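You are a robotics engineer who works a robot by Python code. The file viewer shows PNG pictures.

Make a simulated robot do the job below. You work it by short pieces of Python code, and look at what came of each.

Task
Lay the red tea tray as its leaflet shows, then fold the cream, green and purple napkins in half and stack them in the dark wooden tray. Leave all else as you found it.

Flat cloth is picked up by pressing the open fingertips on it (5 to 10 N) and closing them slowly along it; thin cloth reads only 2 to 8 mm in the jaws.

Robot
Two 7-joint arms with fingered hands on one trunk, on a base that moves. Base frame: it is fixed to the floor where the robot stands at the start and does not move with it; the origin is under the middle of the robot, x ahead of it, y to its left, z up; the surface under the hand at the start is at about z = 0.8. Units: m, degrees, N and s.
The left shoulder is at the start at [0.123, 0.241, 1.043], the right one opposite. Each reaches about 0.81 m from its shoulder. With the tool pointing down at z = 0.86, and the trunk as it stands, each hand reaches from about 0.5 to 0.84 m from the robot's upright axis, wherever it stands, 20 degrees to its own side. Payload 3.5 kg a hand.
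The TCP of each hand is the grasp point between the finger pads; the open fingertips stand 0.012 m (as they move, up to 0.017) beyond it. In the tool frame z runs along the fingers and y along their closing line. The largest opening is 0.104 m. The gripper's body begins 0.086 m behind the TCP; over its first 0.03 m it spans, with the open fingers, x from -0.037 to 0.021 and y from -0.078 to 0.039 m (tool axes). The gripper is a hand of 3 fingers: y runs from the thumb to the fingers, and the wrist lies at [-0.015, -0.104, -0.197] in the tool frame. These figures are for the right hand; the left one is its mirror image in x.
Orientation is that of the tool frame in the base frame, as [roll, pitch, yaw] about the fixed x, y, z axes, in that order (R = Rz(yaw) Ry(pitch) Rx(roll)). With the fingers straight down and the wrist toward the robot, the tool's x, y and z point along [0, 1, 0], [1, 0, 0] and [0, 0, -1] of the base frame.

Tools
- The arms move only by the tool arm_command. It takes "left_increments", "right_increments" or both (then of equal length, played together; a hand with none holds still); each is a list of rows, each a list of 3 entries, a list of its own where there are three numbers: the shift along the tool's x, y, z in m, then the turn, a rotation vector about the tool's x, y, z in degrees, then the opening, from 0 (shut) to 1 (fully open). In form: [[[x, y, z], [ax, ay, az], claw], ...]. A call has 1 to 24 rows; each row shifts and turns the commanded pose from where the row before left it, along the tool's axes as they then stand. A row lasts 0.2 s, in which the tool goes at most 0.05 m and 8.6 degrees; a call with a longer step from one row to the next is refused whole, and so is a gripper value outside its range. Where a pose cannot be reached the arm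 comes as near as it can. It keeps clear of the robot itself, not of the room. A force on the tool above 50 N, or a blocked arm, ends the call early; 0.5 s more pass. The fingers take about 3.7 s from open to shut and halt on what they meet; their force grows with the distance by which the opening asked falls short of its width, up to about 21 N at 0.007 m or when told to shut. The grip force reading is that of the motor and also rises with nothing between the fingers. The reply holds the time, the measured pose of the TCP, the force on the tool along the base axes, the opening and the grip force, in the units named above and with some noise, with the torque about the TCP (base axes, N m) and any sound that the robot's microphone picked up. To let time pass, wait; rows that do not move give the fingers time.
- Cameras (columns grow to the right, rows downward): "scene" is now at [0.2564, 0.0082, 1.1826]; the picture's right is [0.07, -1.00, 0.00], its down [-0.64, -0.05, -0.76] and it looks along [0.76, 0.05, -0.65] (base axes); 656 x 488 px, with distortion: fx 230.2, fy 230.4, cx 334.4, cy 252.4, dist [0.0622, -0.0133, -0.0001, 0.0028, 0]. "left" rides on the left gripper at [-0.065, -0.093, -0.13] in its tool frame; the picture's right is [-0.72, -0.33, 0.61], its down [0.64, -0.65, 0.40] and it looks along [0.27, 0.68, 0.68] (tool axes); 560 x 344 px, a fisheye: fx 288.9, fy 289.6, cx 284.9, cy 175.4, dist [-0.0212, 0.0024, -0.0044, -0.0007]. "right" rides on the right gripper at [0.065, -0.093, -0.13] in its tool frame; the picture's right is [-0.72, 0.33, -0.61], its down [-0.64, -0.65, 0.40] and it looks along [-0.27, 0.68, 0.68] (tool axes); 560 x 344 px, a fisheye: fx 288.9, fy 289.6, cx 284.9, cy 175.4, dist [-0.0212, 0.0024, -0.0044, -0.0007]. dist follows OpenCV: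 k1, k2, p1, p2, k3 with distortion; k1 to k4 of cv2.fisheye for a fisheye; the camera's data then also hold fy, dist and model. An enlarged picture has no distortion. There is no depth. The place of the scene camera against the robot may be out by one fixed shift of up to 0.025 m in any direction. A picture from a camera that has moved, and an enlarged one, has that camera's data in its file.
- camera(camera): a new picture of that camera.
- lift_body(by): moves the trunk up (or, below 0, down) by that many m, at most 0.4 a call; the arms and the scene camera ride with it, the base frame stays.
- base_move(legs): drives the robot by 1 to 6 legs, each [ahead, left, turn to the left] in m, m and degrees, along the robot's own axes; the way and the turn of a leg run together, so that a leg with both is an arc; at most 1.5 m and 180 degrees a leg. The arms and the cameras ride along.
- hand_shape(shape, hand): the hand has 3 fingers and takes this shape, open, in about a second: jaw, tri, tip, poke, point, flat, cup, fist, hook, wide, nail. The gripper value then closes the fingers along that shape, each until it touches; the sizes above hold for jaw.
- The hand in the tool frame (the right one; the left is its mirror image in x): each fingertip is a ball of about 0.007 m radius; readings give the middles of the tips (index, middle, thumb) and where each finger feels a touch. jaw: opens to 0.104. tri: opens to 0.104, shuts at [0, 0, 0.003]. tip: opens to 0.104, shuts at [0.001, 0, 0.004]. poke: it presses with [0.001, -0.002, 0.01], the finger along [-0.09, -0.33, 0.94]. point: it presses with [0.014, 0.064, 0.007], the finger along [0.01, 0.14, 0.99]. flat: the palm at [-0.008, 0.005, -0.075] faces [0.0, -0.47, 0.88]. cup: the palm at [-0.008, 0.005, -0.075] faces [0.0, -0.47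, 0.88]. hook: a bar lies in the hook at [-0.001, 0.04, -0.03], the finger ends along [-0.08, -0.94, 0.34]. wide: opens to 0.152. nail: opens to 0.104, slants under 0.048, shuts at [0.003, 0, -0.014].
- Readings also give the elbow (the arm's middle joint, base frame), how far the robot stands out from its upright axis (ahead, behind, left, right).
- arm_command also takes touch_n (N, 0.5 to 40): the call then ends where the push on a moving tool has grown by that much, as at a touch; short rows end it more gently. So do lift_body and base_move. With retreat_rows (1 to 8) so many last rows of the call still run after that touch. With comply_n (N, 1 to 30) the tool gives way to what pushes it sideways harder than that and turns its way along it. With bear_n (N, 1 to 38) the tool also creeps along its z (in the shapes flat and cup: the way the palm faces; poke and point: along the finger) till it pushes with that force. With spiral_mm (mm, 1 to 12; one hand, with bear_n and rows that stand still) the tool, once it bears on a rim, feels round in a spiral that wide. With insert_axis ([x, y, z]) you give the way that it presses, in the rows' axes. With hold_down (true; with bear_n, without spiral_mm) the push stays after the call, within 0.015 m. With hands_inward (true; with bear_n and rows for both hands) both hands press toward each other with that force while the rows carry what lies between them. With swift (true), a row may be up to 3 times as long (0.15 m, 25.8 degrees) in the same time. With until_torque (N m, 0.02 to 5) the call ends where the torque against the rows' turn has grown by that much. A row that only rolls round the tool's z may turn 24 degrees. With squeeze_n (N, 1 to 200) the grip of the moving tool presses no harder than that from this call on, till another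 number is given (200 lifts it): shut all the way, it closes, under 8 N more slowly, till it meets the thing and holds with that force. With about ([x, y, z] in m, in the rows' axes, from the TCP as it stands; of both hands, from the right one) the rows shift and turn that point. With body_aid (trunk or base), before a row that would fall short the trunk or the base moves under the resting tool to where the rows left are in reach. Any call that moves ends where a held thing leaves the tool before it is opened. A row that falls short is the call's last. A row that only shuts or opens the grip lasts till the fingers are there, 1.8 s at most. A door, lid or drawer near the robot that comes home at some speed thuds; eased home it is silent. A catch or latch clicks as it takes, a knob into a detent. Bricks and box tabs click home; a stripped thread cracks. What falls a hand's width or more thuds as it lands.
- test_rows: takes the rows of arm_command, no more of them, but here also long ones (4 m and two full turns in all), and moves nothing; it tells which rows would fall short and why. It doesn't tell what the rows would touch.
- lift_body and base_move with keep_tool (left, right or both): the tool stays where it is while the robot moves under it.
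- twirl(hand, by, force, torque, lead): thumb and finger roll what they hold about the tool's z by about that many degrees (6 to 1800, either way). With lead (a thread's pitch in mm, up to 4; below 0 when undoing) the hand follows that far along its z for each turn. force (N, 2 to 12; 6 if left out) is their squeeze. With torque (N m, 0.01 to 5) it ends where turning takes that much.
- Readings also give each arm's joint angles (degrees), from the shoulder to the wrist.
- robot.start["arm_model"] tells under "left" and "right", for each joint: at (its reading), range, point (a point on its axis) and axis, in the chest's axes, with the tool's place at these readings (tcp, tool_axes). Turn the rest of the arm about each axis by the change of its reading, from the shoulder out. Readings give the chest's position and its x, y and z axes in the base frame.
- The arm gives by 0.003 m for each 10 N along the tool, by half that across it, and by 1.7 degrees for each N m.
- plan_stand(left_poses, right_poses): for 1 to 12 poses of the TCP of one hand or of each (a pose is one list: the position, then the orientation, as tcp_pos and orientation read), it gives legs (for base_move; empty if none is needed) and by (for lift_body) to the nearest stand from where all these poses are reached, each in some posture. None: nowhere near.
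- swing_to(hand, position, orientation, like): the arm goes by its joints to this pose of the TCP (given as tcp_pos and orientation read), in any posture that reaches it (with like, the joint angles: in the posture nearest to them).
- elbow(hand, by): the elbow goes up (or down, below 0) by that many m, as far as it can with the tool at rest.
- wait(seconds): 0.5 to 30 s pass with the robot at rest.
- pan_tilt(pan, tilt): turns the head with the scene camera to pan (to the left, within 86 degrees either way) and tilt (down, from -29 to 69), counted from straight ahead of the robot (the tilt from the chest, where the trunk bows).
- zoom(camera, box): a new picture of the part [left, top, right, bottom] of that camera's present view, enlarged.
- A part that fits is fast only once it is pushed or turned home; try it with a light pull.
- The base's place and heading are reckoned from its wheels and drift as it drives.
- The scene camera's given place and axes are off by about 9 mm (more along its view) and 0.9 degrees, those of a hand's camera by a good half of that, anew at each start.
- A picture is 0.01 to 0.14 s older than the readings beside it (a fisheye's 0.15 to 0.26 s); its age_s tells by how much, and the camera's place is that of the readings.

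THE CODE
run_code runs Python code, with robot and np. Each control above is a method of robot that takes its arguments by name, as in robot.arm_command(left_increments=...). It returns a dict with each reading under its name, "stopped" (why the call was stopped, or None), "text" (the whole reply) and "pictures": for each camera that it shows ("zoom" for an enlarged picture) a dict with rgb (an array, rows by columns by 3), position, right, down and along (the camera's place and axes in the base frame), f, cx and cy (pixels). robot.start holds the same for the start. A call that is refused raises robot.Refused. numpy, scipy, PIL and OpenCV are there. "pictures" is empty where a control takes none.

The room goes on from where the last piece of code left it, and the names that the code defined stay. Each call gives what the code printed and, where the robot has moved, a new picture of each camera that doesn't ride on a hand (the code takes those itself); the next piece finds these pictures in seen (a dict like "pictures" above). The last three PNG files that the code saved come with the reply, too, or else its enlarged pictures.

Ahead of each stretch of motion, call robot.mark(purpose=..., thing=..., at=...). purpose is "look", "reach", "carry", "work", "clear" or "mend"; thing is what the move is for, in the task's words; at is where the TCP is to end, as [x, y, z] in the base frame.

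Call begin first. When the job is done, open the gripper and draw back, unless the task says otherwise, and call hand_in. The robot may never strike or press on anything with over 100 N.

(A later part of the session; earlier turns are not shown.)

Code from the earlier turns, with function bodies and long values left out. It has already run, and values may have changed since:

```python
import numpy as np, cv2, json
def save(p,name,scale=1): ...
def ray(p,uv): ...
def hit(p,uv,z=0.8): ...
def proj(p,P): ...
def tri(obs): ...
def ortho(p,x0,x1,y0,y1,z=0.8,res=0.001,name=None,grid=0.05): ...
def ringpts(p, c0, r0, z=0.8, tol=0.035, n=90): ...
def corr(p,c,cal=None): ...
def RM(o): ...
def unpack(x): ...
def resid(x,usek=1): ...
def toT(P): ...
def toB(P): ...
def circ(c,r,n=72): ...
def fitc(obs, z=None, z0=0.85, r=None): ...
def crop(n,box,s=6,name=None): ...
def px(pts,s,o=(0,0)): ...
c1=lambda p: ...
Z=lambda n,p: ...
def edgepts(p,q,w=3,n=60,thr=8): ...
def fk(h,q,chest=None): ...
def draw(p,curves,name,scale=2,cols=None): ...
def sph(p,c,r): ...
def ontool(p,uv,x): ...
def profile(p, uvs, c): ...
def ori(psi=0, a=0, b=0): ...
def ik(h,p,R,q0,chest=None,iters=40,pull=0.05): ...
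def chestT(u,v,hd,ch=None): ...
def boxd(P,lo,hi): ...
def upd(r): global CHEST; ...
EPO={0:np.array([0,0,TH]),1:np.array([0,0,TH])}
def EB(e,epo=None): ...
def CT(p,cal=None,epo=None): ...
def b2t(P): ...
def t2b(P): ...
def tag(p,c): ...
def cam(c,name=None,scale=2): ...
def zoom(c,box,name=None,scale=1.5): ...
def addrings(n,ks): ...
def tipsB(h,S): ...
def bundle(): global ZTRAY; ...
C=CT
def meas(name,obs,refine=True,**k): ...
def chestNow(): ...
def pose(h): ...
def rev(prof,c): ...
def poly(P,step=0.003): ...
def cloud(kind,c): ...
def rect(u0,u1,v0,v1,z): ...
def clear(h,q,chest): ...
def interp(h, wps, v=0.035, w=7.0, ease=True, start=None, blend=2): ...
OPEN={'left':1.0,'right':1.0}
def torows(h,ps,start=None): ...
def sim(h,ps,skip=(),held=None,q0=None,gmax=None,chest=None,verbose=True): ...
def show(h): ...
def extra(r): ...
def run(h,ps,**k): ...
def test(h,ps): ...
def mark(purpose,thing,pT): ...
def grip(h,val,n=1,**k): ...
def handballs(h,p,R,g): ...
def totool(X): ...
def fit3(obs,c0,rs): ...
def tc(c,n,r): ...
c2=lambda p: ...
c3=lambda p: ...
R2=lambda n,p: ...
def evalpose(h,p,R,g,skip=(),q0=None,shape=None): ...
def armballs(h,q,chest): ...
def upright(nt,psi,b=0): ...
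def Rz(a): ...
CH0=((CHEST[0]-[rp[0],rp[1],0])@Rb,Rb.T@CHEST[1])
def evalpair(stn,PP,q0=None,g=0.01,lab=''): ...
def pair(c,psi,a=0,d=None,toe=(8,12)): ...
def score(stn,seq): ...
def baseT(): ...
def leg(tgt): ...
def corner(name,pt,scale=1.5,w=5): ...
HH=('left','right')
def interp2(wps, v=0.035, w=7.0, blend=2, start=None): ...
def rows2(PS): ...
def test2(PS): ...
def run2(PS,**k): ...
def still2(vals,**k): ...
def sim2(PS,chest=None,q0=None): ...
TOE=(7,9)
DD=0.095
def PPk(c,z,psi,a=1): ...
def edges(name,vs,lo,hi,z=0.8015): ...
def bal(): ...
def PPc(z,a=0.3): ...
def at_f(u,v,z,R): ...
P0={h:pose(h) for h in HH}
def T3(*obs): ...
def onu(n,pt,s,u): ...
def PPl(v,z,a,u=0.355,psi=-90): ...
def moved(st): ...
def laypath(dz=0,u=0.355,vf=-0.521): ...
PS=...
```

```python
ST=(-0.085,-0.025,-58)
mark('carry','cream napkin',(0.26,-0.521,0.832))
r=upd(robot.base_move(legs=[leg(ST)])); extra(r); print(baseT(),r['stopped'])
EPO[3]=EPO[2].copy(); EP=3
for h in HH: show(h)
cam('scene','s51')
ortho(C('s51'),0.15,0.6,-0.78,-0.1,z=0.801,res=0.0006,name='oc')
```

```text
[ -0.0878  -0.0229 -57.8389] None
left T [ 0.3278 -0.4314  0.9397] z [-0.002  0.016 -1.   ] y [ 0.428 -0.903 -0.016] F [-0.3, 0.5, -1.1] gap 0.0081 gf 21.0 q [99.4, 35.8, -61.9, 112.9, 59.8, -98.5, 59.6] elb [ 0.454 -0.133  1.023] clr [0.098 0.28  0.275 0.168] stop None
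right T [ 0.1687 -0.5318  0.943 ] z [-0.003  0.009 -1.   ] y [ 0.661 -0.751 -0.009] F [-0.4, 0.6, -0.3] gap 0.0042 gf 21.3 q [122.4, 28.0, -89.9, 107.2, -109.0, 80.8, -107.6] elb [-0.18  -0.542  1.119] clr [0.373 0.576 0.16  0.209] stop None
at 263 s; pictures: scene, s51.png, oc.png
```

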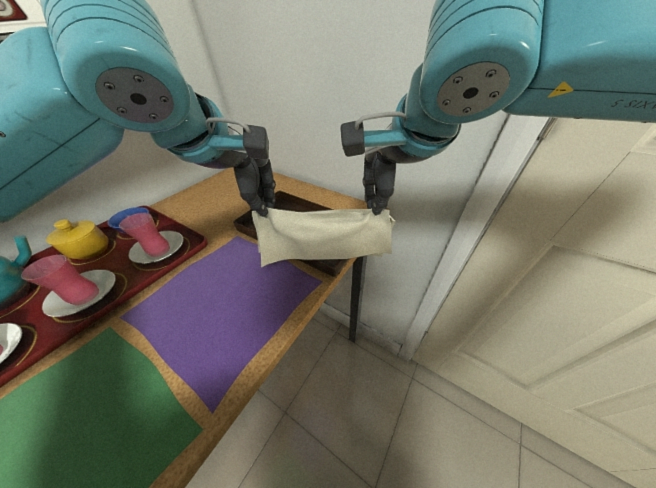

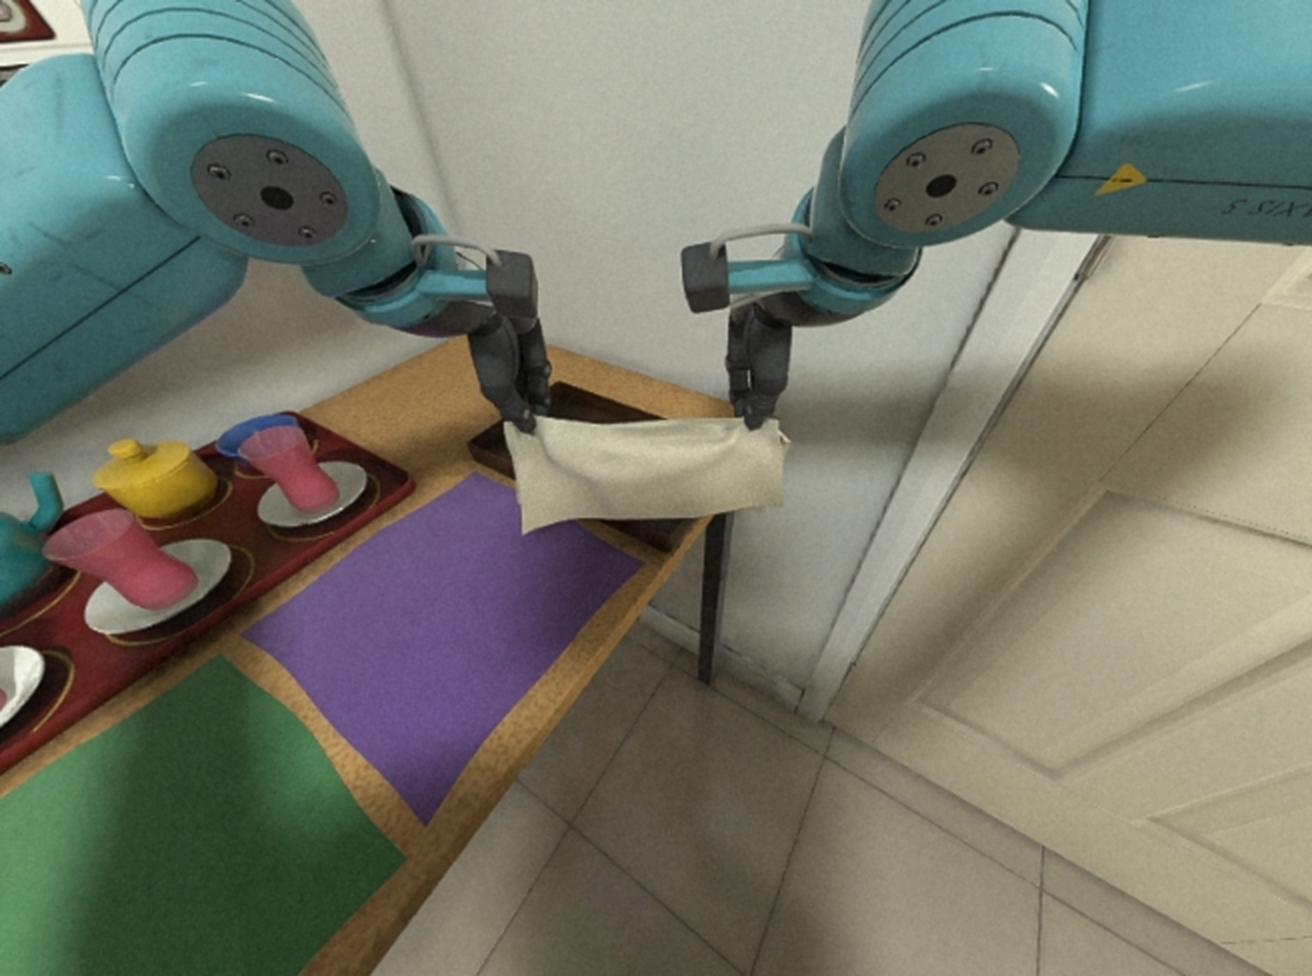

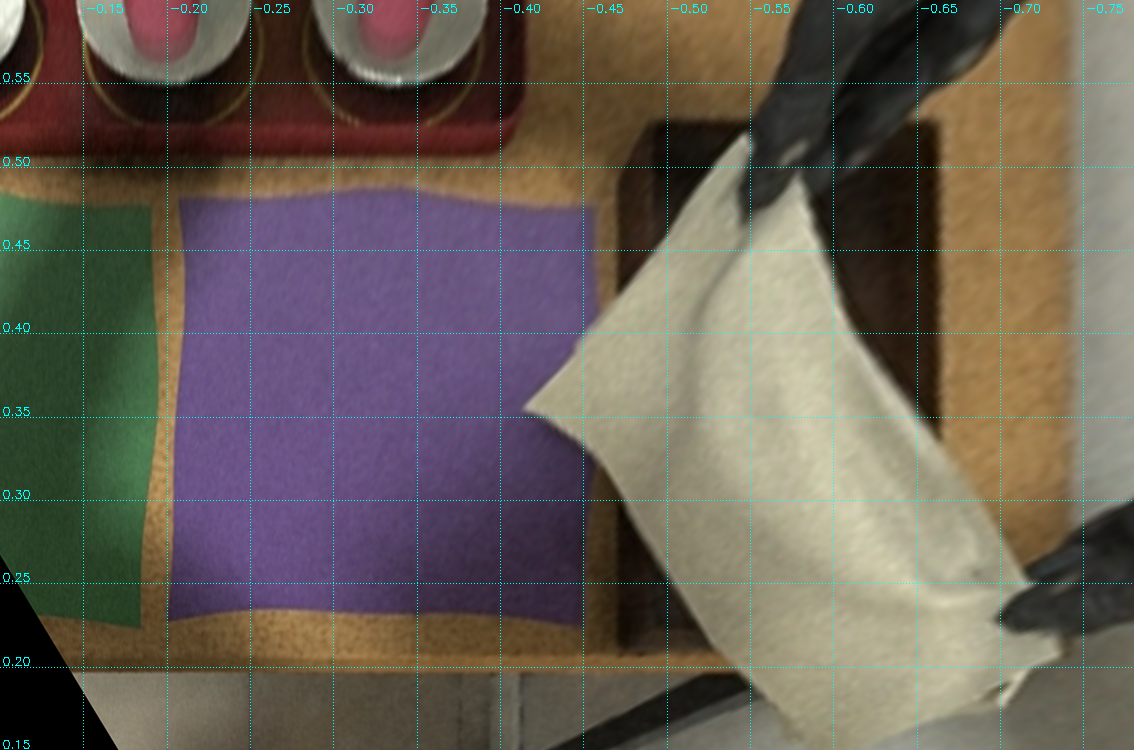

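```python
PS=interp2([(PPl(-0.58,0.958,12,0.318,-79),0,0.025),(PPl(-0.655,0.948,20),0,0.02)],w=4)
for h in HH: PS[h]+=[PS[h][-1]]
PSall=interp2([(PPl(-0.58,0.958,12,0.318,-79),0,0.04),(PPl(-0.655,0.948,20),0,0.04)]+[(a,b,0.02) for a,b,c in laypath()],w=6)
print(len(PSall['left'])); test2(PSall); sim2(PS)
t=robot.test_rows(**rows2(PS))['text']
if t.startswith('every row'):
    run2(PS)
    cam('scene','s52'); cam('left','l65'); cam('right','r65')
else: print(t)
```

```text
17
every row is in reach
left fingertips at the last pose, as now bent (base frame): [[0.617, -0.312, 0.833], [0.633, -0.304, 0.835], [0.618, -0.298, 0.833]]
right fingertips at the last pose, as now bent (base frame): [[0.456, -0.378, 0.833], [0.44, -0.384, 0.832], [0.445, -0.371, 0.83]]
left 14 rows; ikerr 0.0000 q_end [105   8 -53  25  82 -52 -35] qmin [100   8 -63  25  59 -96 -35] qmax [105  36 -53 111  82 -52  57] 
   {}
right 14 rows; ikerr 0.0000 q_end [ 123    1 -106   67 -126   84  -89] qmin [ 123    1 -106   67 -126   81 -106] qmax [ 125   27  -91  106 -110   86  -89] 
   {}
  > left joints allow a turn about the tool's z of: [0.0, 0.0] | right joints allow a turn about the tool's z of: [40.0, -60.0]
left T [ 0.4494 -0.6553  0.9475] z [ 0.002 -0.34  -0.941] y [-0.122 -0.934  0.337] F [0.2, 1.3, -1.4] gap 0.0081 gf 20.3 q [104.6, 8.0, -50.7, 25.5, 79.5, -52.7, -34.0] elb [ 0.361 -0.243  1.049] clr [0.046 0.26  0.084 0.184] stop None
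right T [ 0.2599 -0.656   0.9479] z [ 0.001 -0.346 -0.938] y [ 0.154 -0.927  0.342] F [0.7, 1.2, 0.3] gap 0.004 gf 21.0 q [120.9, 1.7, -101.4, 67.1, -129.9, 86.8, -90.5] elb [-0.051 -0.492  1.11 ] clr [0.247 0.451 0.085 0.209] stop None
at 267 s; pictures: scene, s52.png, l65.png, r65.png
```

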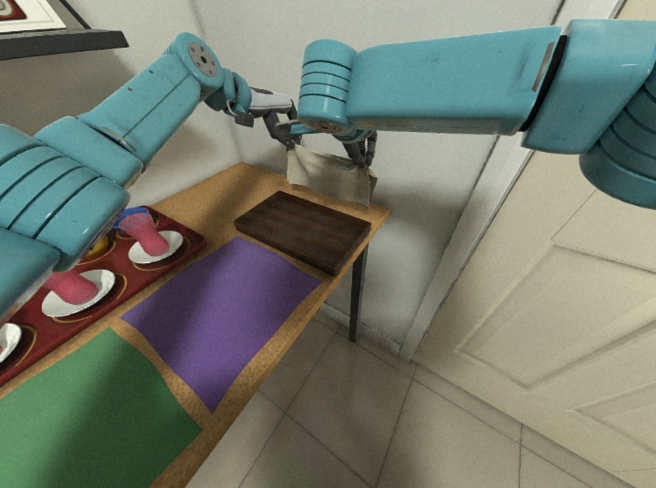

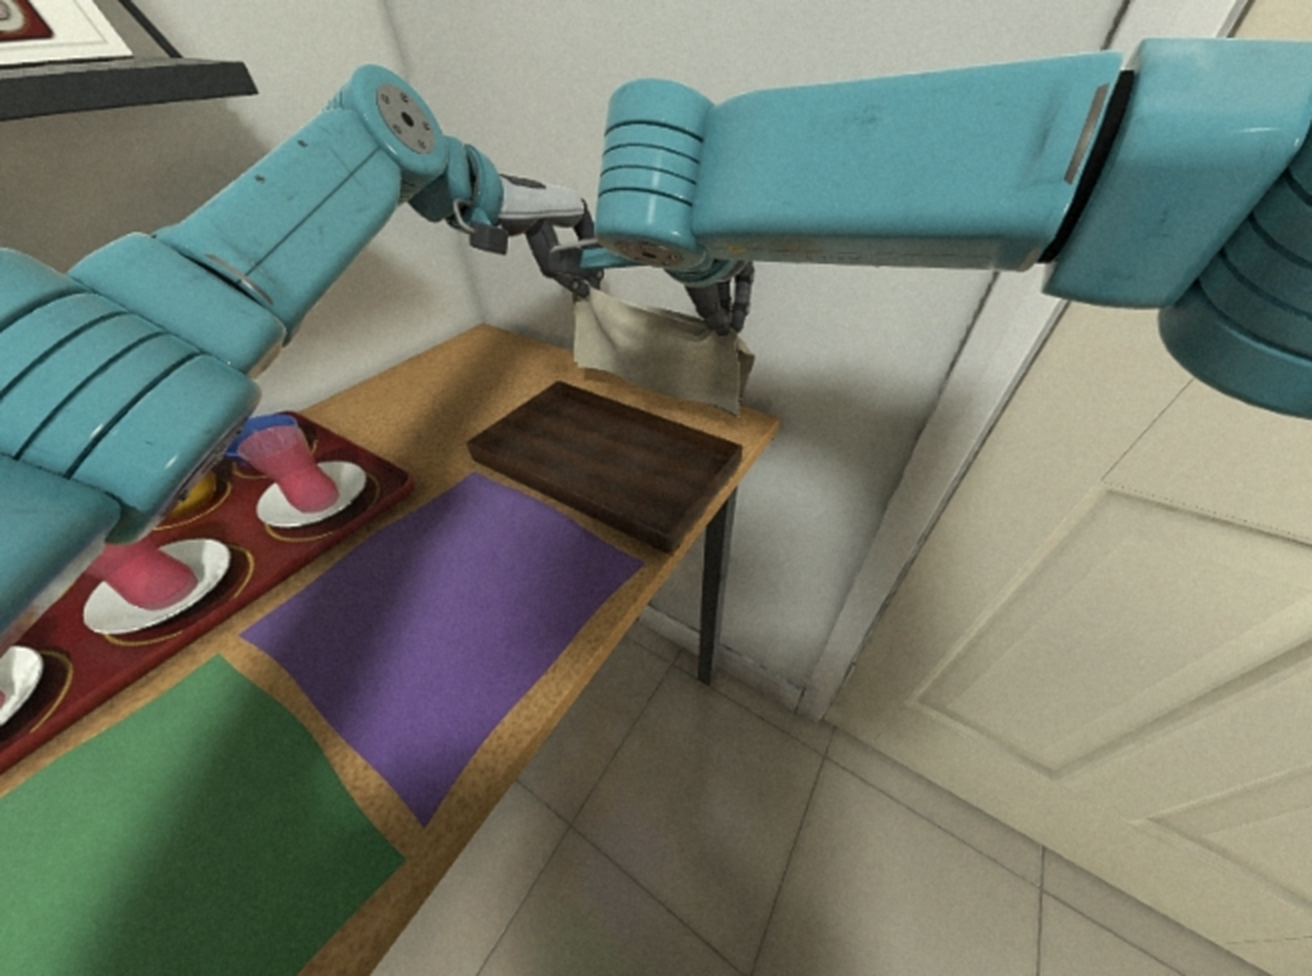

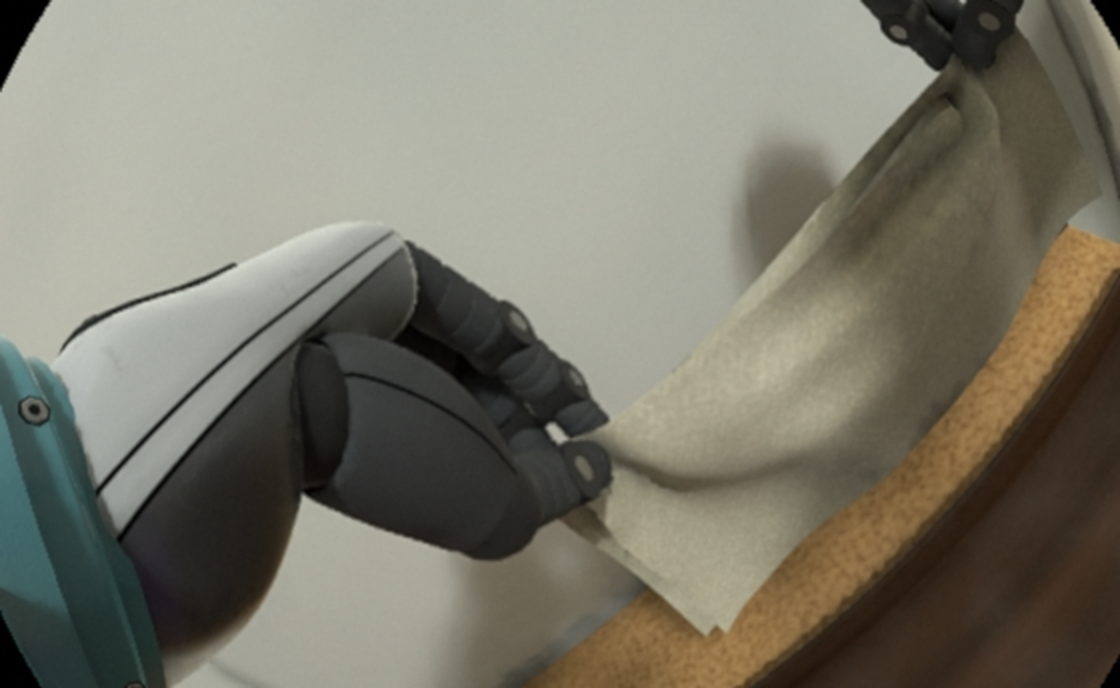

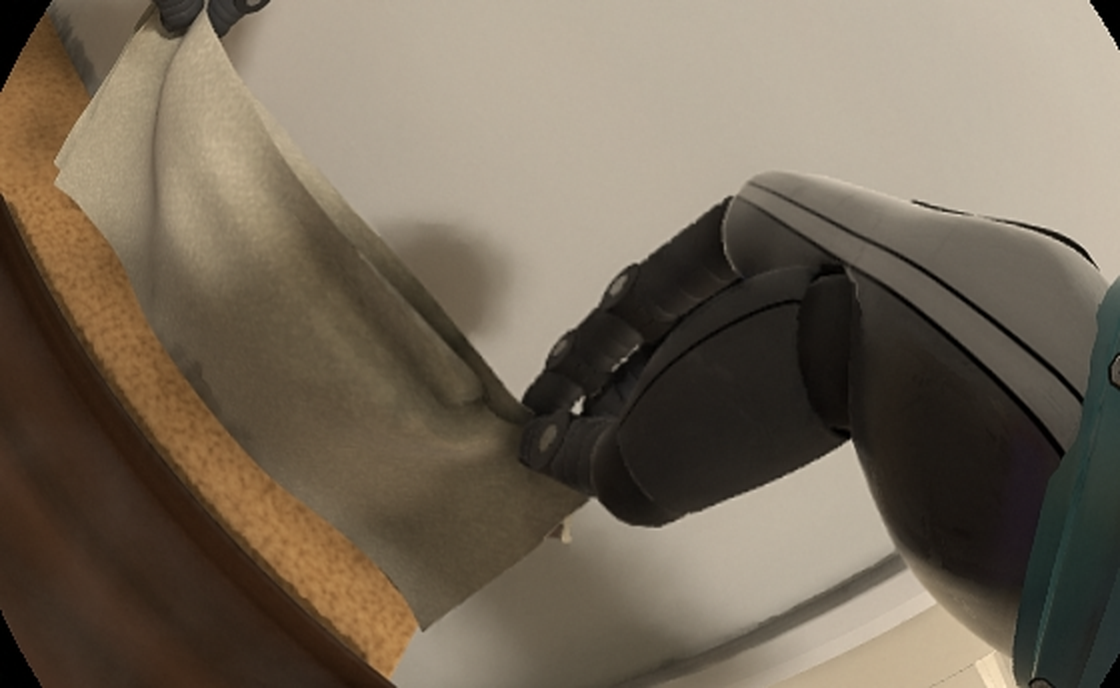

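```python
print('NL',T3(('s52',(576,364),2),('l65',(725,632),2),('r65',(54,181),2)))
print('FL',T3(('l65',(707,636),2),('r65',(53,162),2)))
print('NR',T3(('l65',(1101,193),2),('r65',(424,631),2)))
zoom('scene',[215,130,415,279],'zt',1.5)
ortho(C('zt'),0.18,0.53,-0.68,-0.43,z=0.823,res=0.0005,name='ot')
```

```text
NL (array([ 0.4718, -0.6492,  0.8488]), [0.0015, 0.0008, 0.0015])
FL (array([ 0.4776, -0.6487,  0.8546]), [0.0008, 0.0008])
NR (array([ 0.2286, -0.6474,  0.8503]), [0.0006, 0.0006])
at 267 s; pictures: zt.png, ot.png
```

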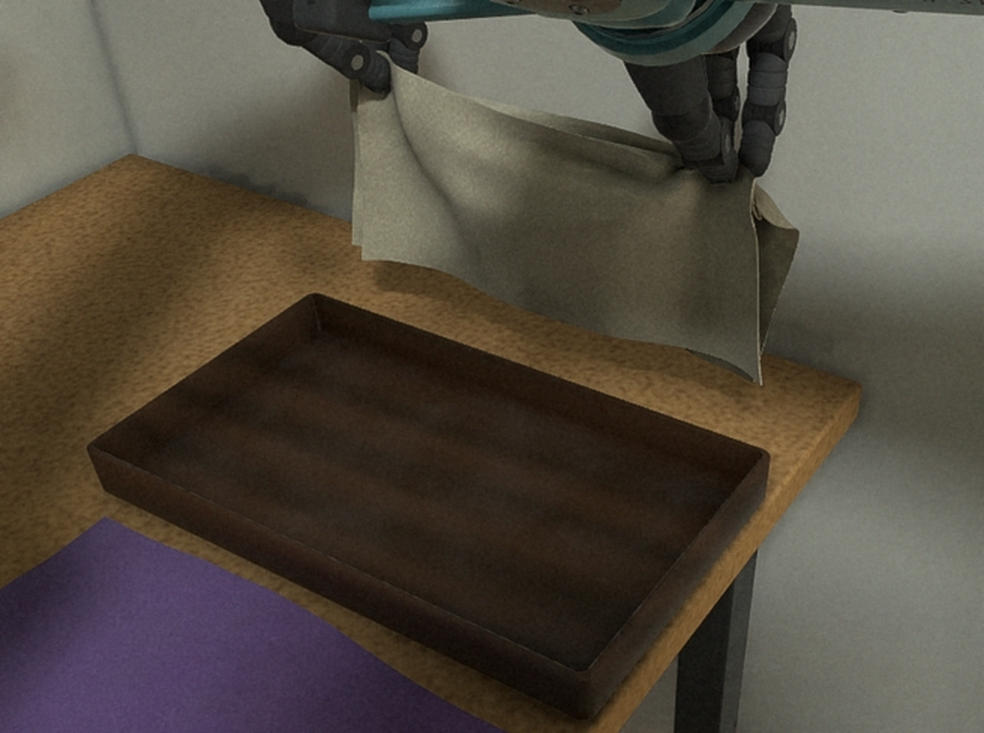

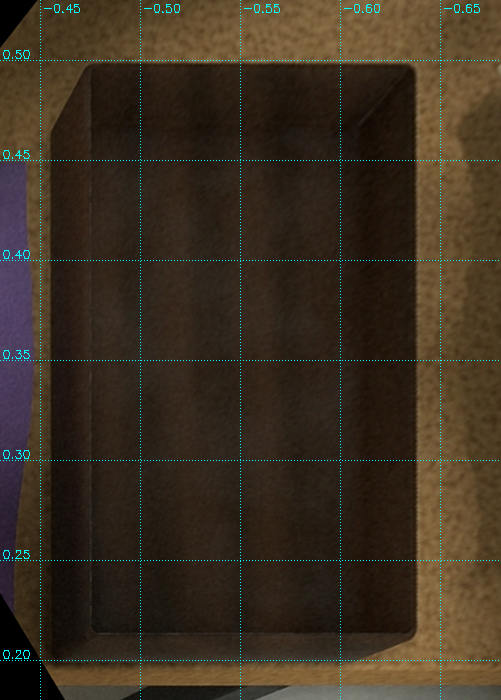

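```python
def laypath(dz=0,u=0.356,vf=-0.521):
    return [(PPl(-0.652,0.912,22,u),0,0.015),(PPl(-0.62,0.893,24,u),0,0.013),(PPl(-0.575,0.866+dz/2,26,u),0,0.013),(PPl(vf-0.014,0.838+dz,27,u),0,0.012),(PPl(vf,0.831+dz,27,u),0,0.008)]
PS=interp2(laypath())
for h in HH: PS[h]+=[PS[h][-1]]
sim2(PS); t=robot.test_rows(**rows2(PS))['text']; print(t[:60])
if t.startswith('every row'):
    run2(PS)
    zoom('scene',[215,130,415,279],'zt',1.5); cam('left','l66'); cam('right','r66')
```

```text
left 18 rows; ikerr 0.0000 q_end [ 70  43 -49  87  71 -38 -12] qmin [ 70   9 -52  29  71 -52 -33] qmax [103  43 -49  87  79 -38 -12] 
   {'woodrim': (0.0165, 17), 'table': (0.0177, 17)}
right 18 rows; ikerr 0.0000 q_end [ 117  -12 -117   84 -130   98  -58] qmin [ 117  -12 -117   68 -133   86  -89] qmax [ 121    2 -103   84 -130   99  -58] 
   {'woodrim': (0.0166, 17), 'table': (0.0177, 17)}
every row is in reach
left fingertips at the last pose, as n
  > left joints allow a turn about the tool's z of: [80.0, -130.0] | right joints allow a turn about the tool's z of: [40.0, -100.0]
left T [ 0.4505 -0.5214  0.8311] z [-0.007 -0.456 -0.89 ] y [-0.124 -0.883  0.453] F [-0.3, 0.9, -1.6] gap 0.0081 gf 20.9 q [71.3, 43.7, -50.8, 86.7, 72.3, -36.7, -12.2] elb [ 0.453 -0.064  0.922] clr [0.133 0.256 0.231 0.067] stop None
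right T [ 0.2603 -0.5199  0.8312] z [-0.002 -0.451 -0.892] y [ 0.162 -0.881  0.445] F [1.6, 1.1, 0.4] gap 0.004 gf 21.3 q [103.3, -6.8, -101.7, 84.3, -149.0, 108.6, -70.9] elb [-0.013 -0.469  1.019] clr [0.31  0.451 0.232 0.082] stop None
at 271 s; pictures: scene, zt.png, l66.png, r66.png
```

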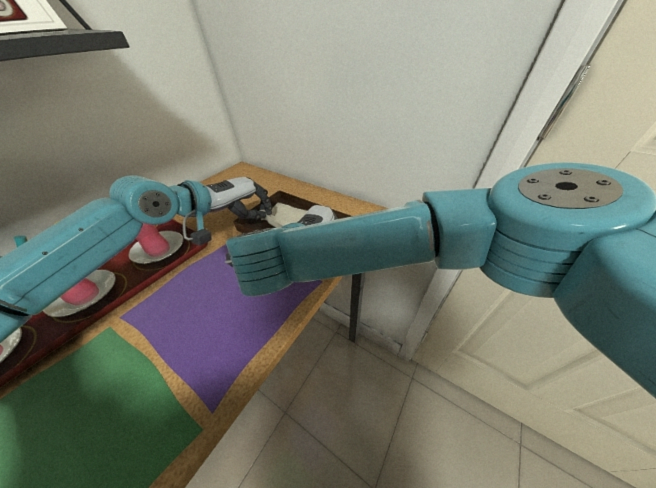

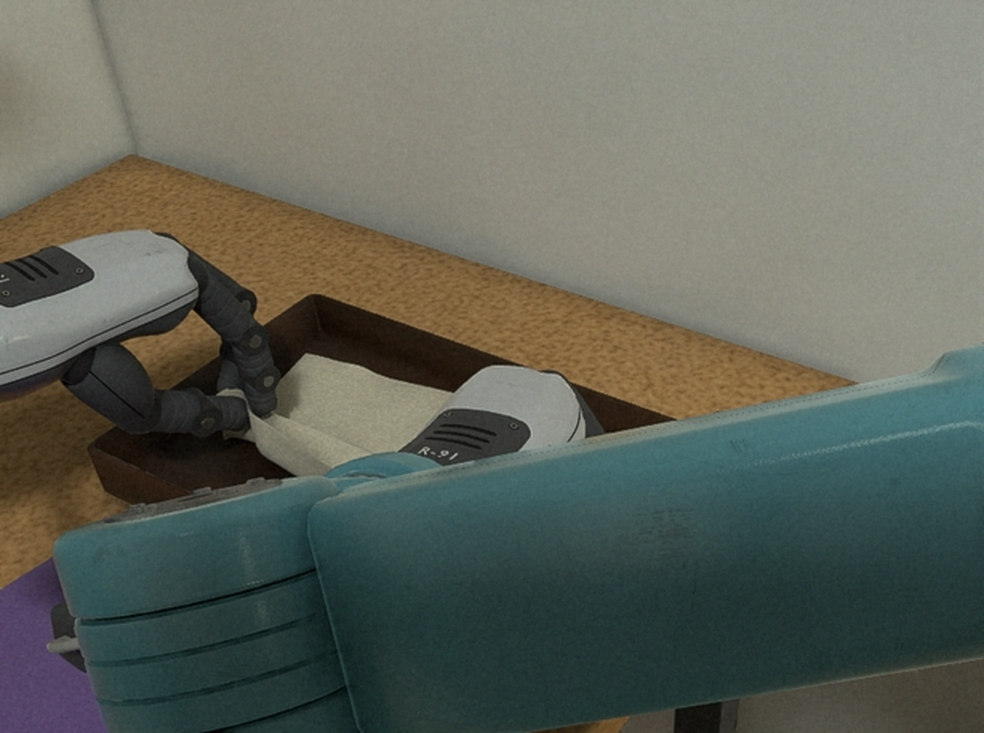

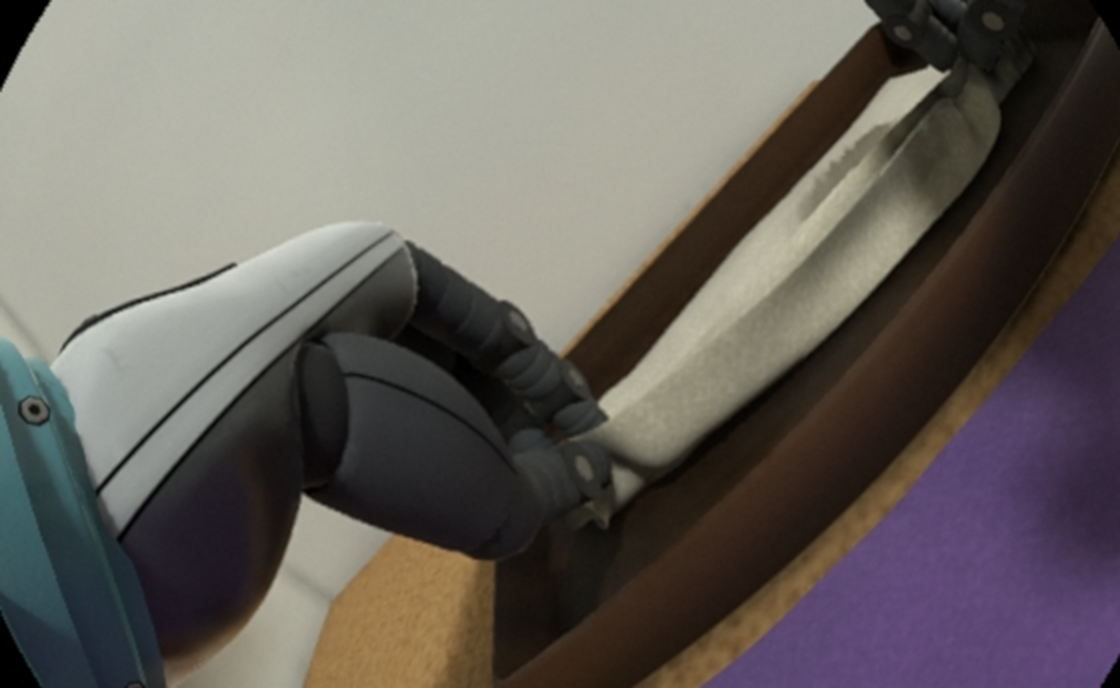

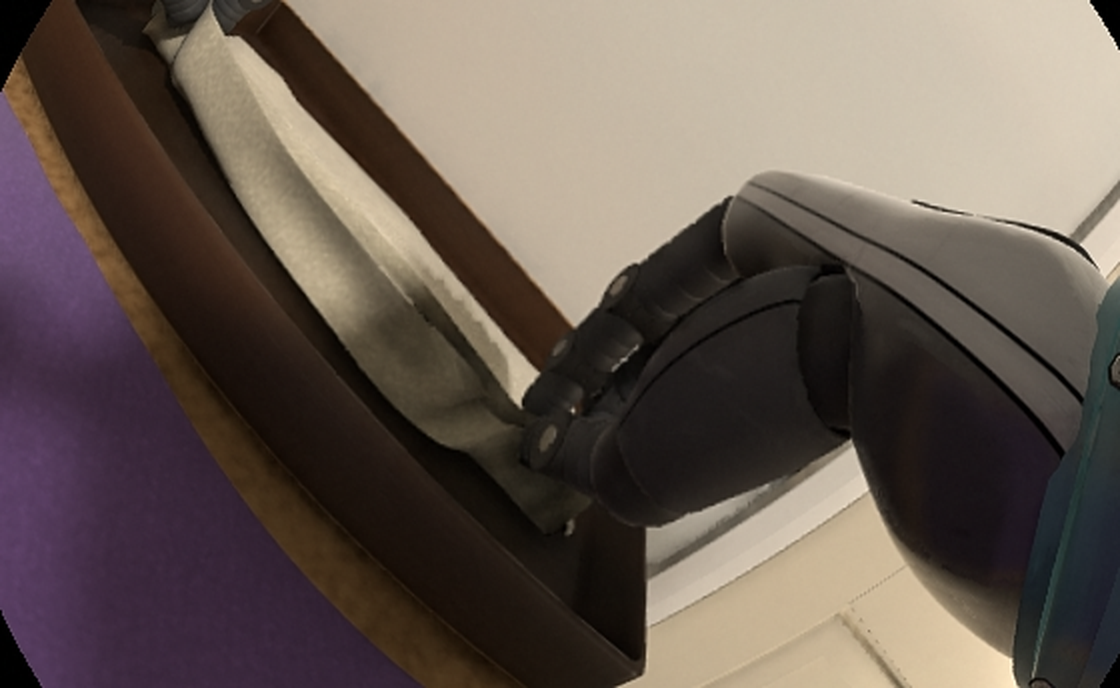

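```python
print(hit(*Z('zt',[(306,353),(450,393),(380,375)]),0.808).round(4))
print('crest',T3(('l66',(800,265),2),('r66',(345,240),2)))
zoom('left',[260,10,540,280],'lz',1.3); zoom('right',[50,0,330,280],'rz',1.3)
for vf,z in ((-0.513,0.831),):
    wps=[(PPl(vf,z,28,0.356),0,0.008),(PPl(vf+0.003,z+0.004,28,0.356),0.2,0.003),(PPl(vf+0.035,z+0.016,28,0.356),0.3,0.008),(PPl(-0.45,0.885,20,0.356),0.45,0.02)]
    PS=interp2(wps); sim2(PS)
```

```text
[[ 0.4776 -0.6045  0.808 ]
 [ 0.3857 -0.6151  0.808 ]
 [ 0.4284 -0.609   0.808 ]]
crest (array([ 0.3547, -0.5636,  0.8038]), [0.0021, 0.0021])
left 11 rows; ikerr 0.0000 q_end [ 75  55 -48 101  75 -51  -3] qmin [ 68  44 -51  88  71 -51 -12] qmax [ 75  55 -48 101  75 -36  -3] 
   {'woodrim': (-0.0007, 5), 'table': (0.0158, 2)}
right 11 rows; ikerr 0.0000 q_end [ 121  -13 -104   89 -122  107  -61] qmin [ 105  -13 -109   84 -147  107  -69] qmax [ 121   -8 -104   89 -122  108  -60] 
   {'woodrim': (-0.0007, 5), 'table': (0.0158, 2)}
at 271 s; pictures: lz.png, rz.png
```

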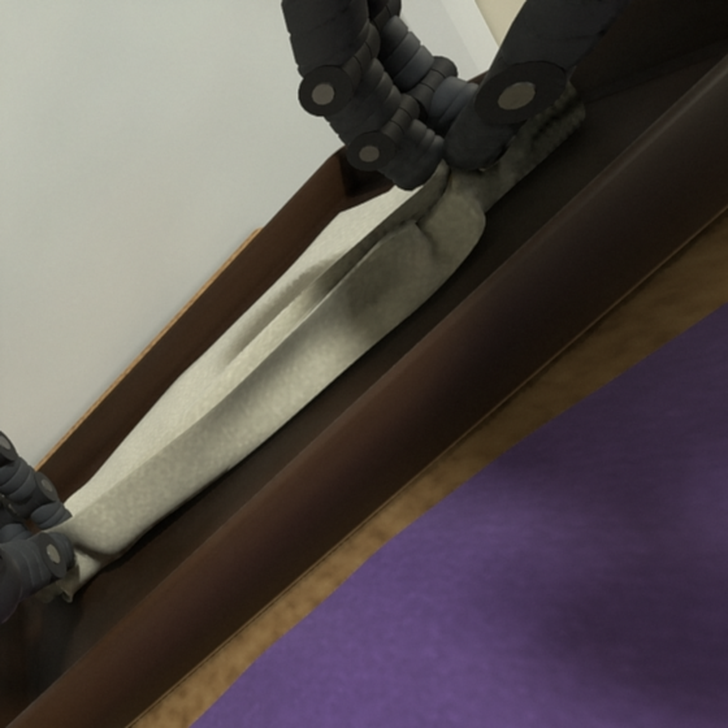

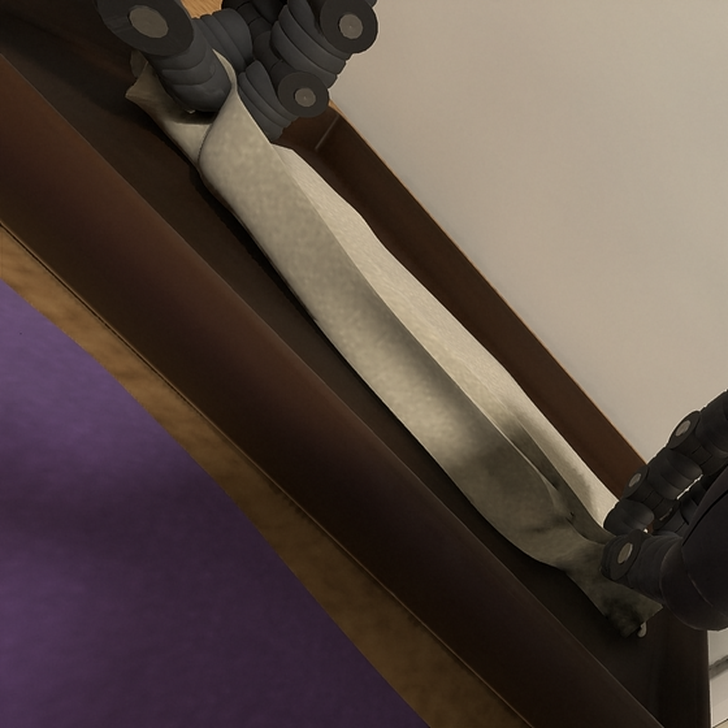

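```python
PS=interp2([(PPl(-0.504,0.836,28,0.356),0,0.006)])
for h in HH: PS[h]+=[PS[h][-1]]
sim2(PS); run2(PS)
zoom('scene',[215,130,415,279],'zt',1.5); zoom('left',[260,10,540,280],'lz',1.3); zoom('right',[50,0,330,280],'rz',1.3)
```

```text
left 6 rows; ikerr 0.0000 q_end [ 69  47 -50  92  71 -36 -10] qmin [ 69  44 -51  87  71 -37 -12] qmax [ 71  47 -50  92  72 -36 -10] 
   {'woodrim': (0.0107, 4), 'table': (0.0184, 0)}
right 6 rows; ikerr 0.0000 q_end [ 111  -11 -110   85 -138  106  -62] qmin [ 105  -11 -110   84 -147  106  -69] qmax [ 111   -7 -103   85 -138  108  -62] 
   {'woodrim': (0.0108, 5), 'table': (0.0185, 0)}
  > left joints allow a turn about the tool's z of: [100.0, -120.0] | right joints allow a turn about the tool's z of: [30.0, -100.0]
left T [ 0.4508 -0.5034  0.8357] z [-0.    -0.463 -0.886] y [-0.124 -0.879  0.459] F [0.6, 1.5, -1.4] gap 0.0081 gf 21.2 q [69.4, 47.3, -49.8, 91.5, 71.2, -36.3, -9.7] elb [ 0.458 -0.045  0.924] clr [0.131 0.257 0.25  0.069] stop None
right T [ 0.2611 -0.5046  0.8361] z [-0.004 -0.468 -0.884] y [ 0.153 -0.874  0.462] F [1.0, 0.8, 0.4] gap 0.004 gf 20.6 q [103.5, -8.8, -101.8, 84.8, -148.8, 111.5, -69.6] elb [-0.005 -0.461  1.02 ] clr [0.308 0.449 0.24  0.085] stop None
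at 272 s; pictures: scene, zt.png, lz.png, rz.png
```

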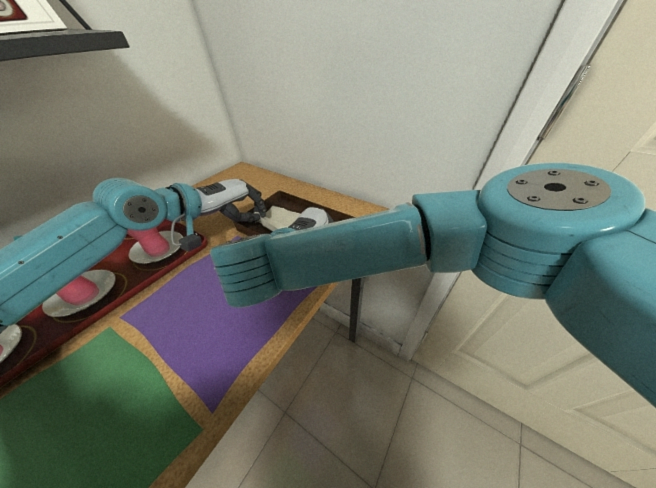

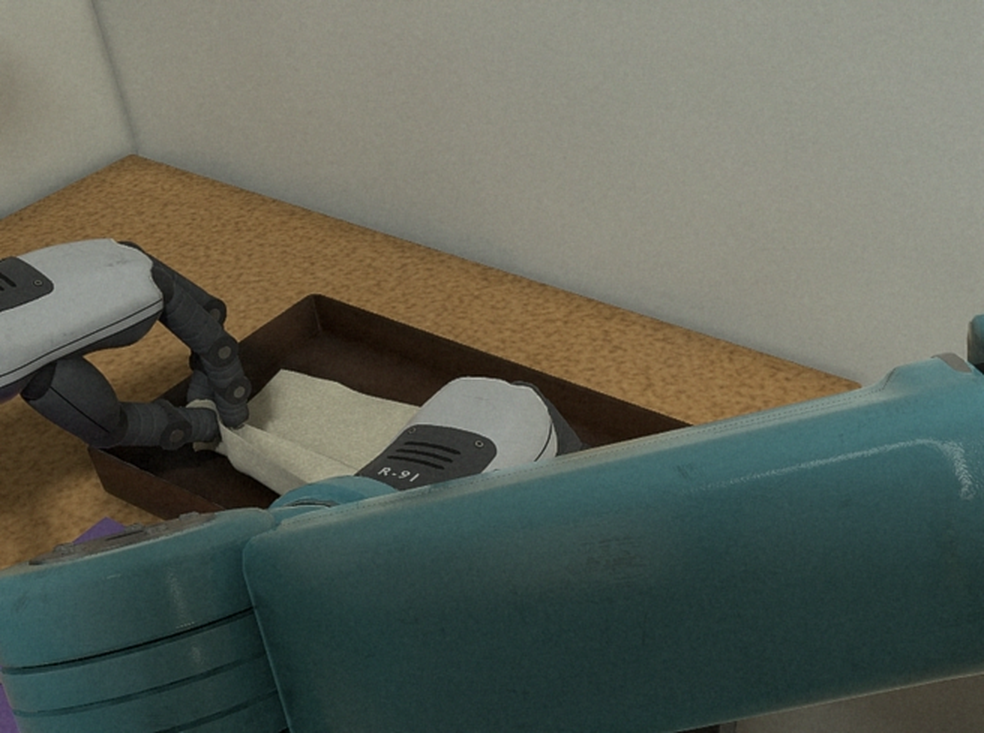

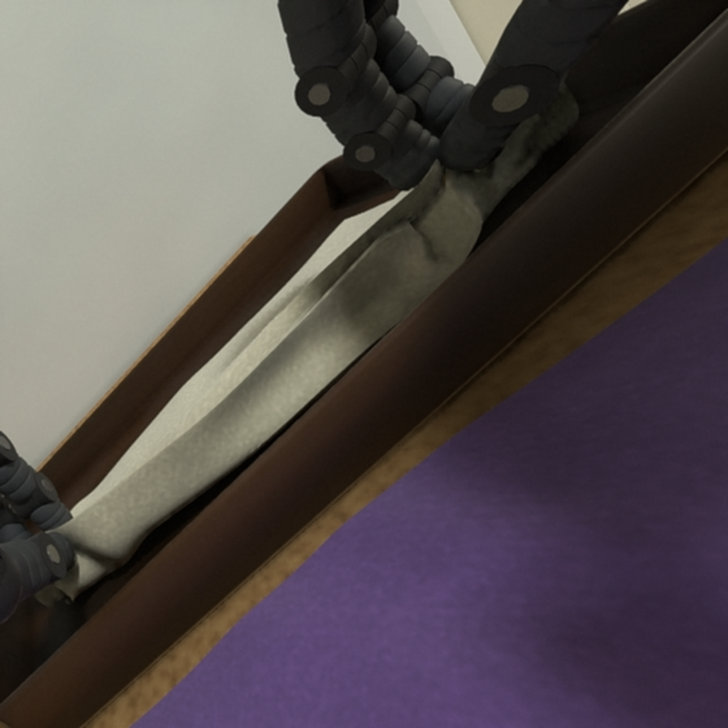

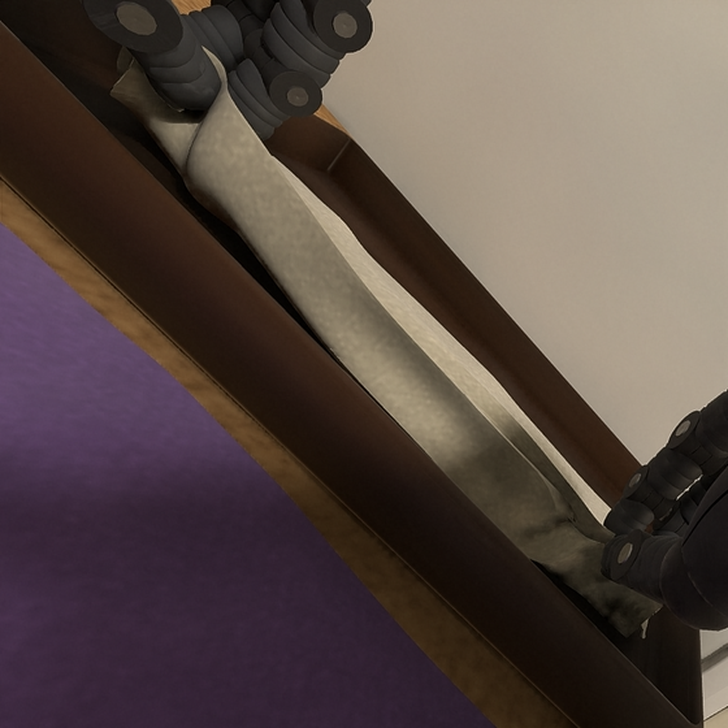

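```python
print(hit(*Z('zt',[(282,369),(415,406)]),0.808).round(4))
mark('mend','cream napkin',(0.261,-0.535,0.833))
PS=interp2([(PPl(-0.535,0.834,30,0.356),0,0.007)])
for h in HH: PS[h]+=[PS[h][-1]]
sim2(PS); run2(PS)
zoom('scene',[215,130,415,279],'zt',1.5); zoom('left',[260,10,540,280],'lz',1.3); zoom('right',[50,0,330,280],'rz',1.3)
```

```text
[[ 0.4783 -0.5862  0.808 ]
 [ 0.3945 -0.5965  0.808 ]]
left 7 rows; ikerr 0.0000 q_end [ 71  42 -50  85  72 -34 -14] qmin [ 70  42 -50  85  71 -36 -14] qmax [ 71  47 -50  91  72 -34 -10] 
   {'woodrim': (0.0118, 0), 'table': (0.0204, 5)}
right 7 rows; ikerr 0.0000 q_end [ 112   -9 -113   83 -139  103  -63] qmin [ 105   -9 -113   83 -147  103  -68] qmax [ 112   -9 -104   85 -139  110  -63] 
   {'woodrim': (0.0127, 0), 'table': (0.0204, 5)}
  > left joints allow a turn about the tool's z of: [80.0, -110.0] | right joints allow a turn about the tool's z of: [40.0, -100.0]
left T [ 0.4517 -0.5352  0.8351] z [ 0.009 -0.505 -0.863] y [-0.113 -0.858  0.5  ] F [-0.5, 1.5, -1.9] gap 0.0081 gf 21.1 q [70.7, 41.9, -50.2, 85.3, 69.9, -33.5, -11.9] elb [ 0.448 -0.071  0.917] clr [0.14  0.259 0.223 0.062] stop None
right T [ 0.2614 -0.535   0.8347] z [ 0.006 -0.498 -0.867] y [ 0.154 -0.856  0.493] F [1.3, 1.6, 0.7] gap 0.004 gf 20.7 q [104.1, -6.6, -103.9, 83.3, -150.6, 107.6, -70.3] elb [-0.014 -0.47   1.022] clr [0.313 0.45  0.222 0.078] stop None
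at 274 s; pictures: scene, zt.png, lz.png, rz.png
```

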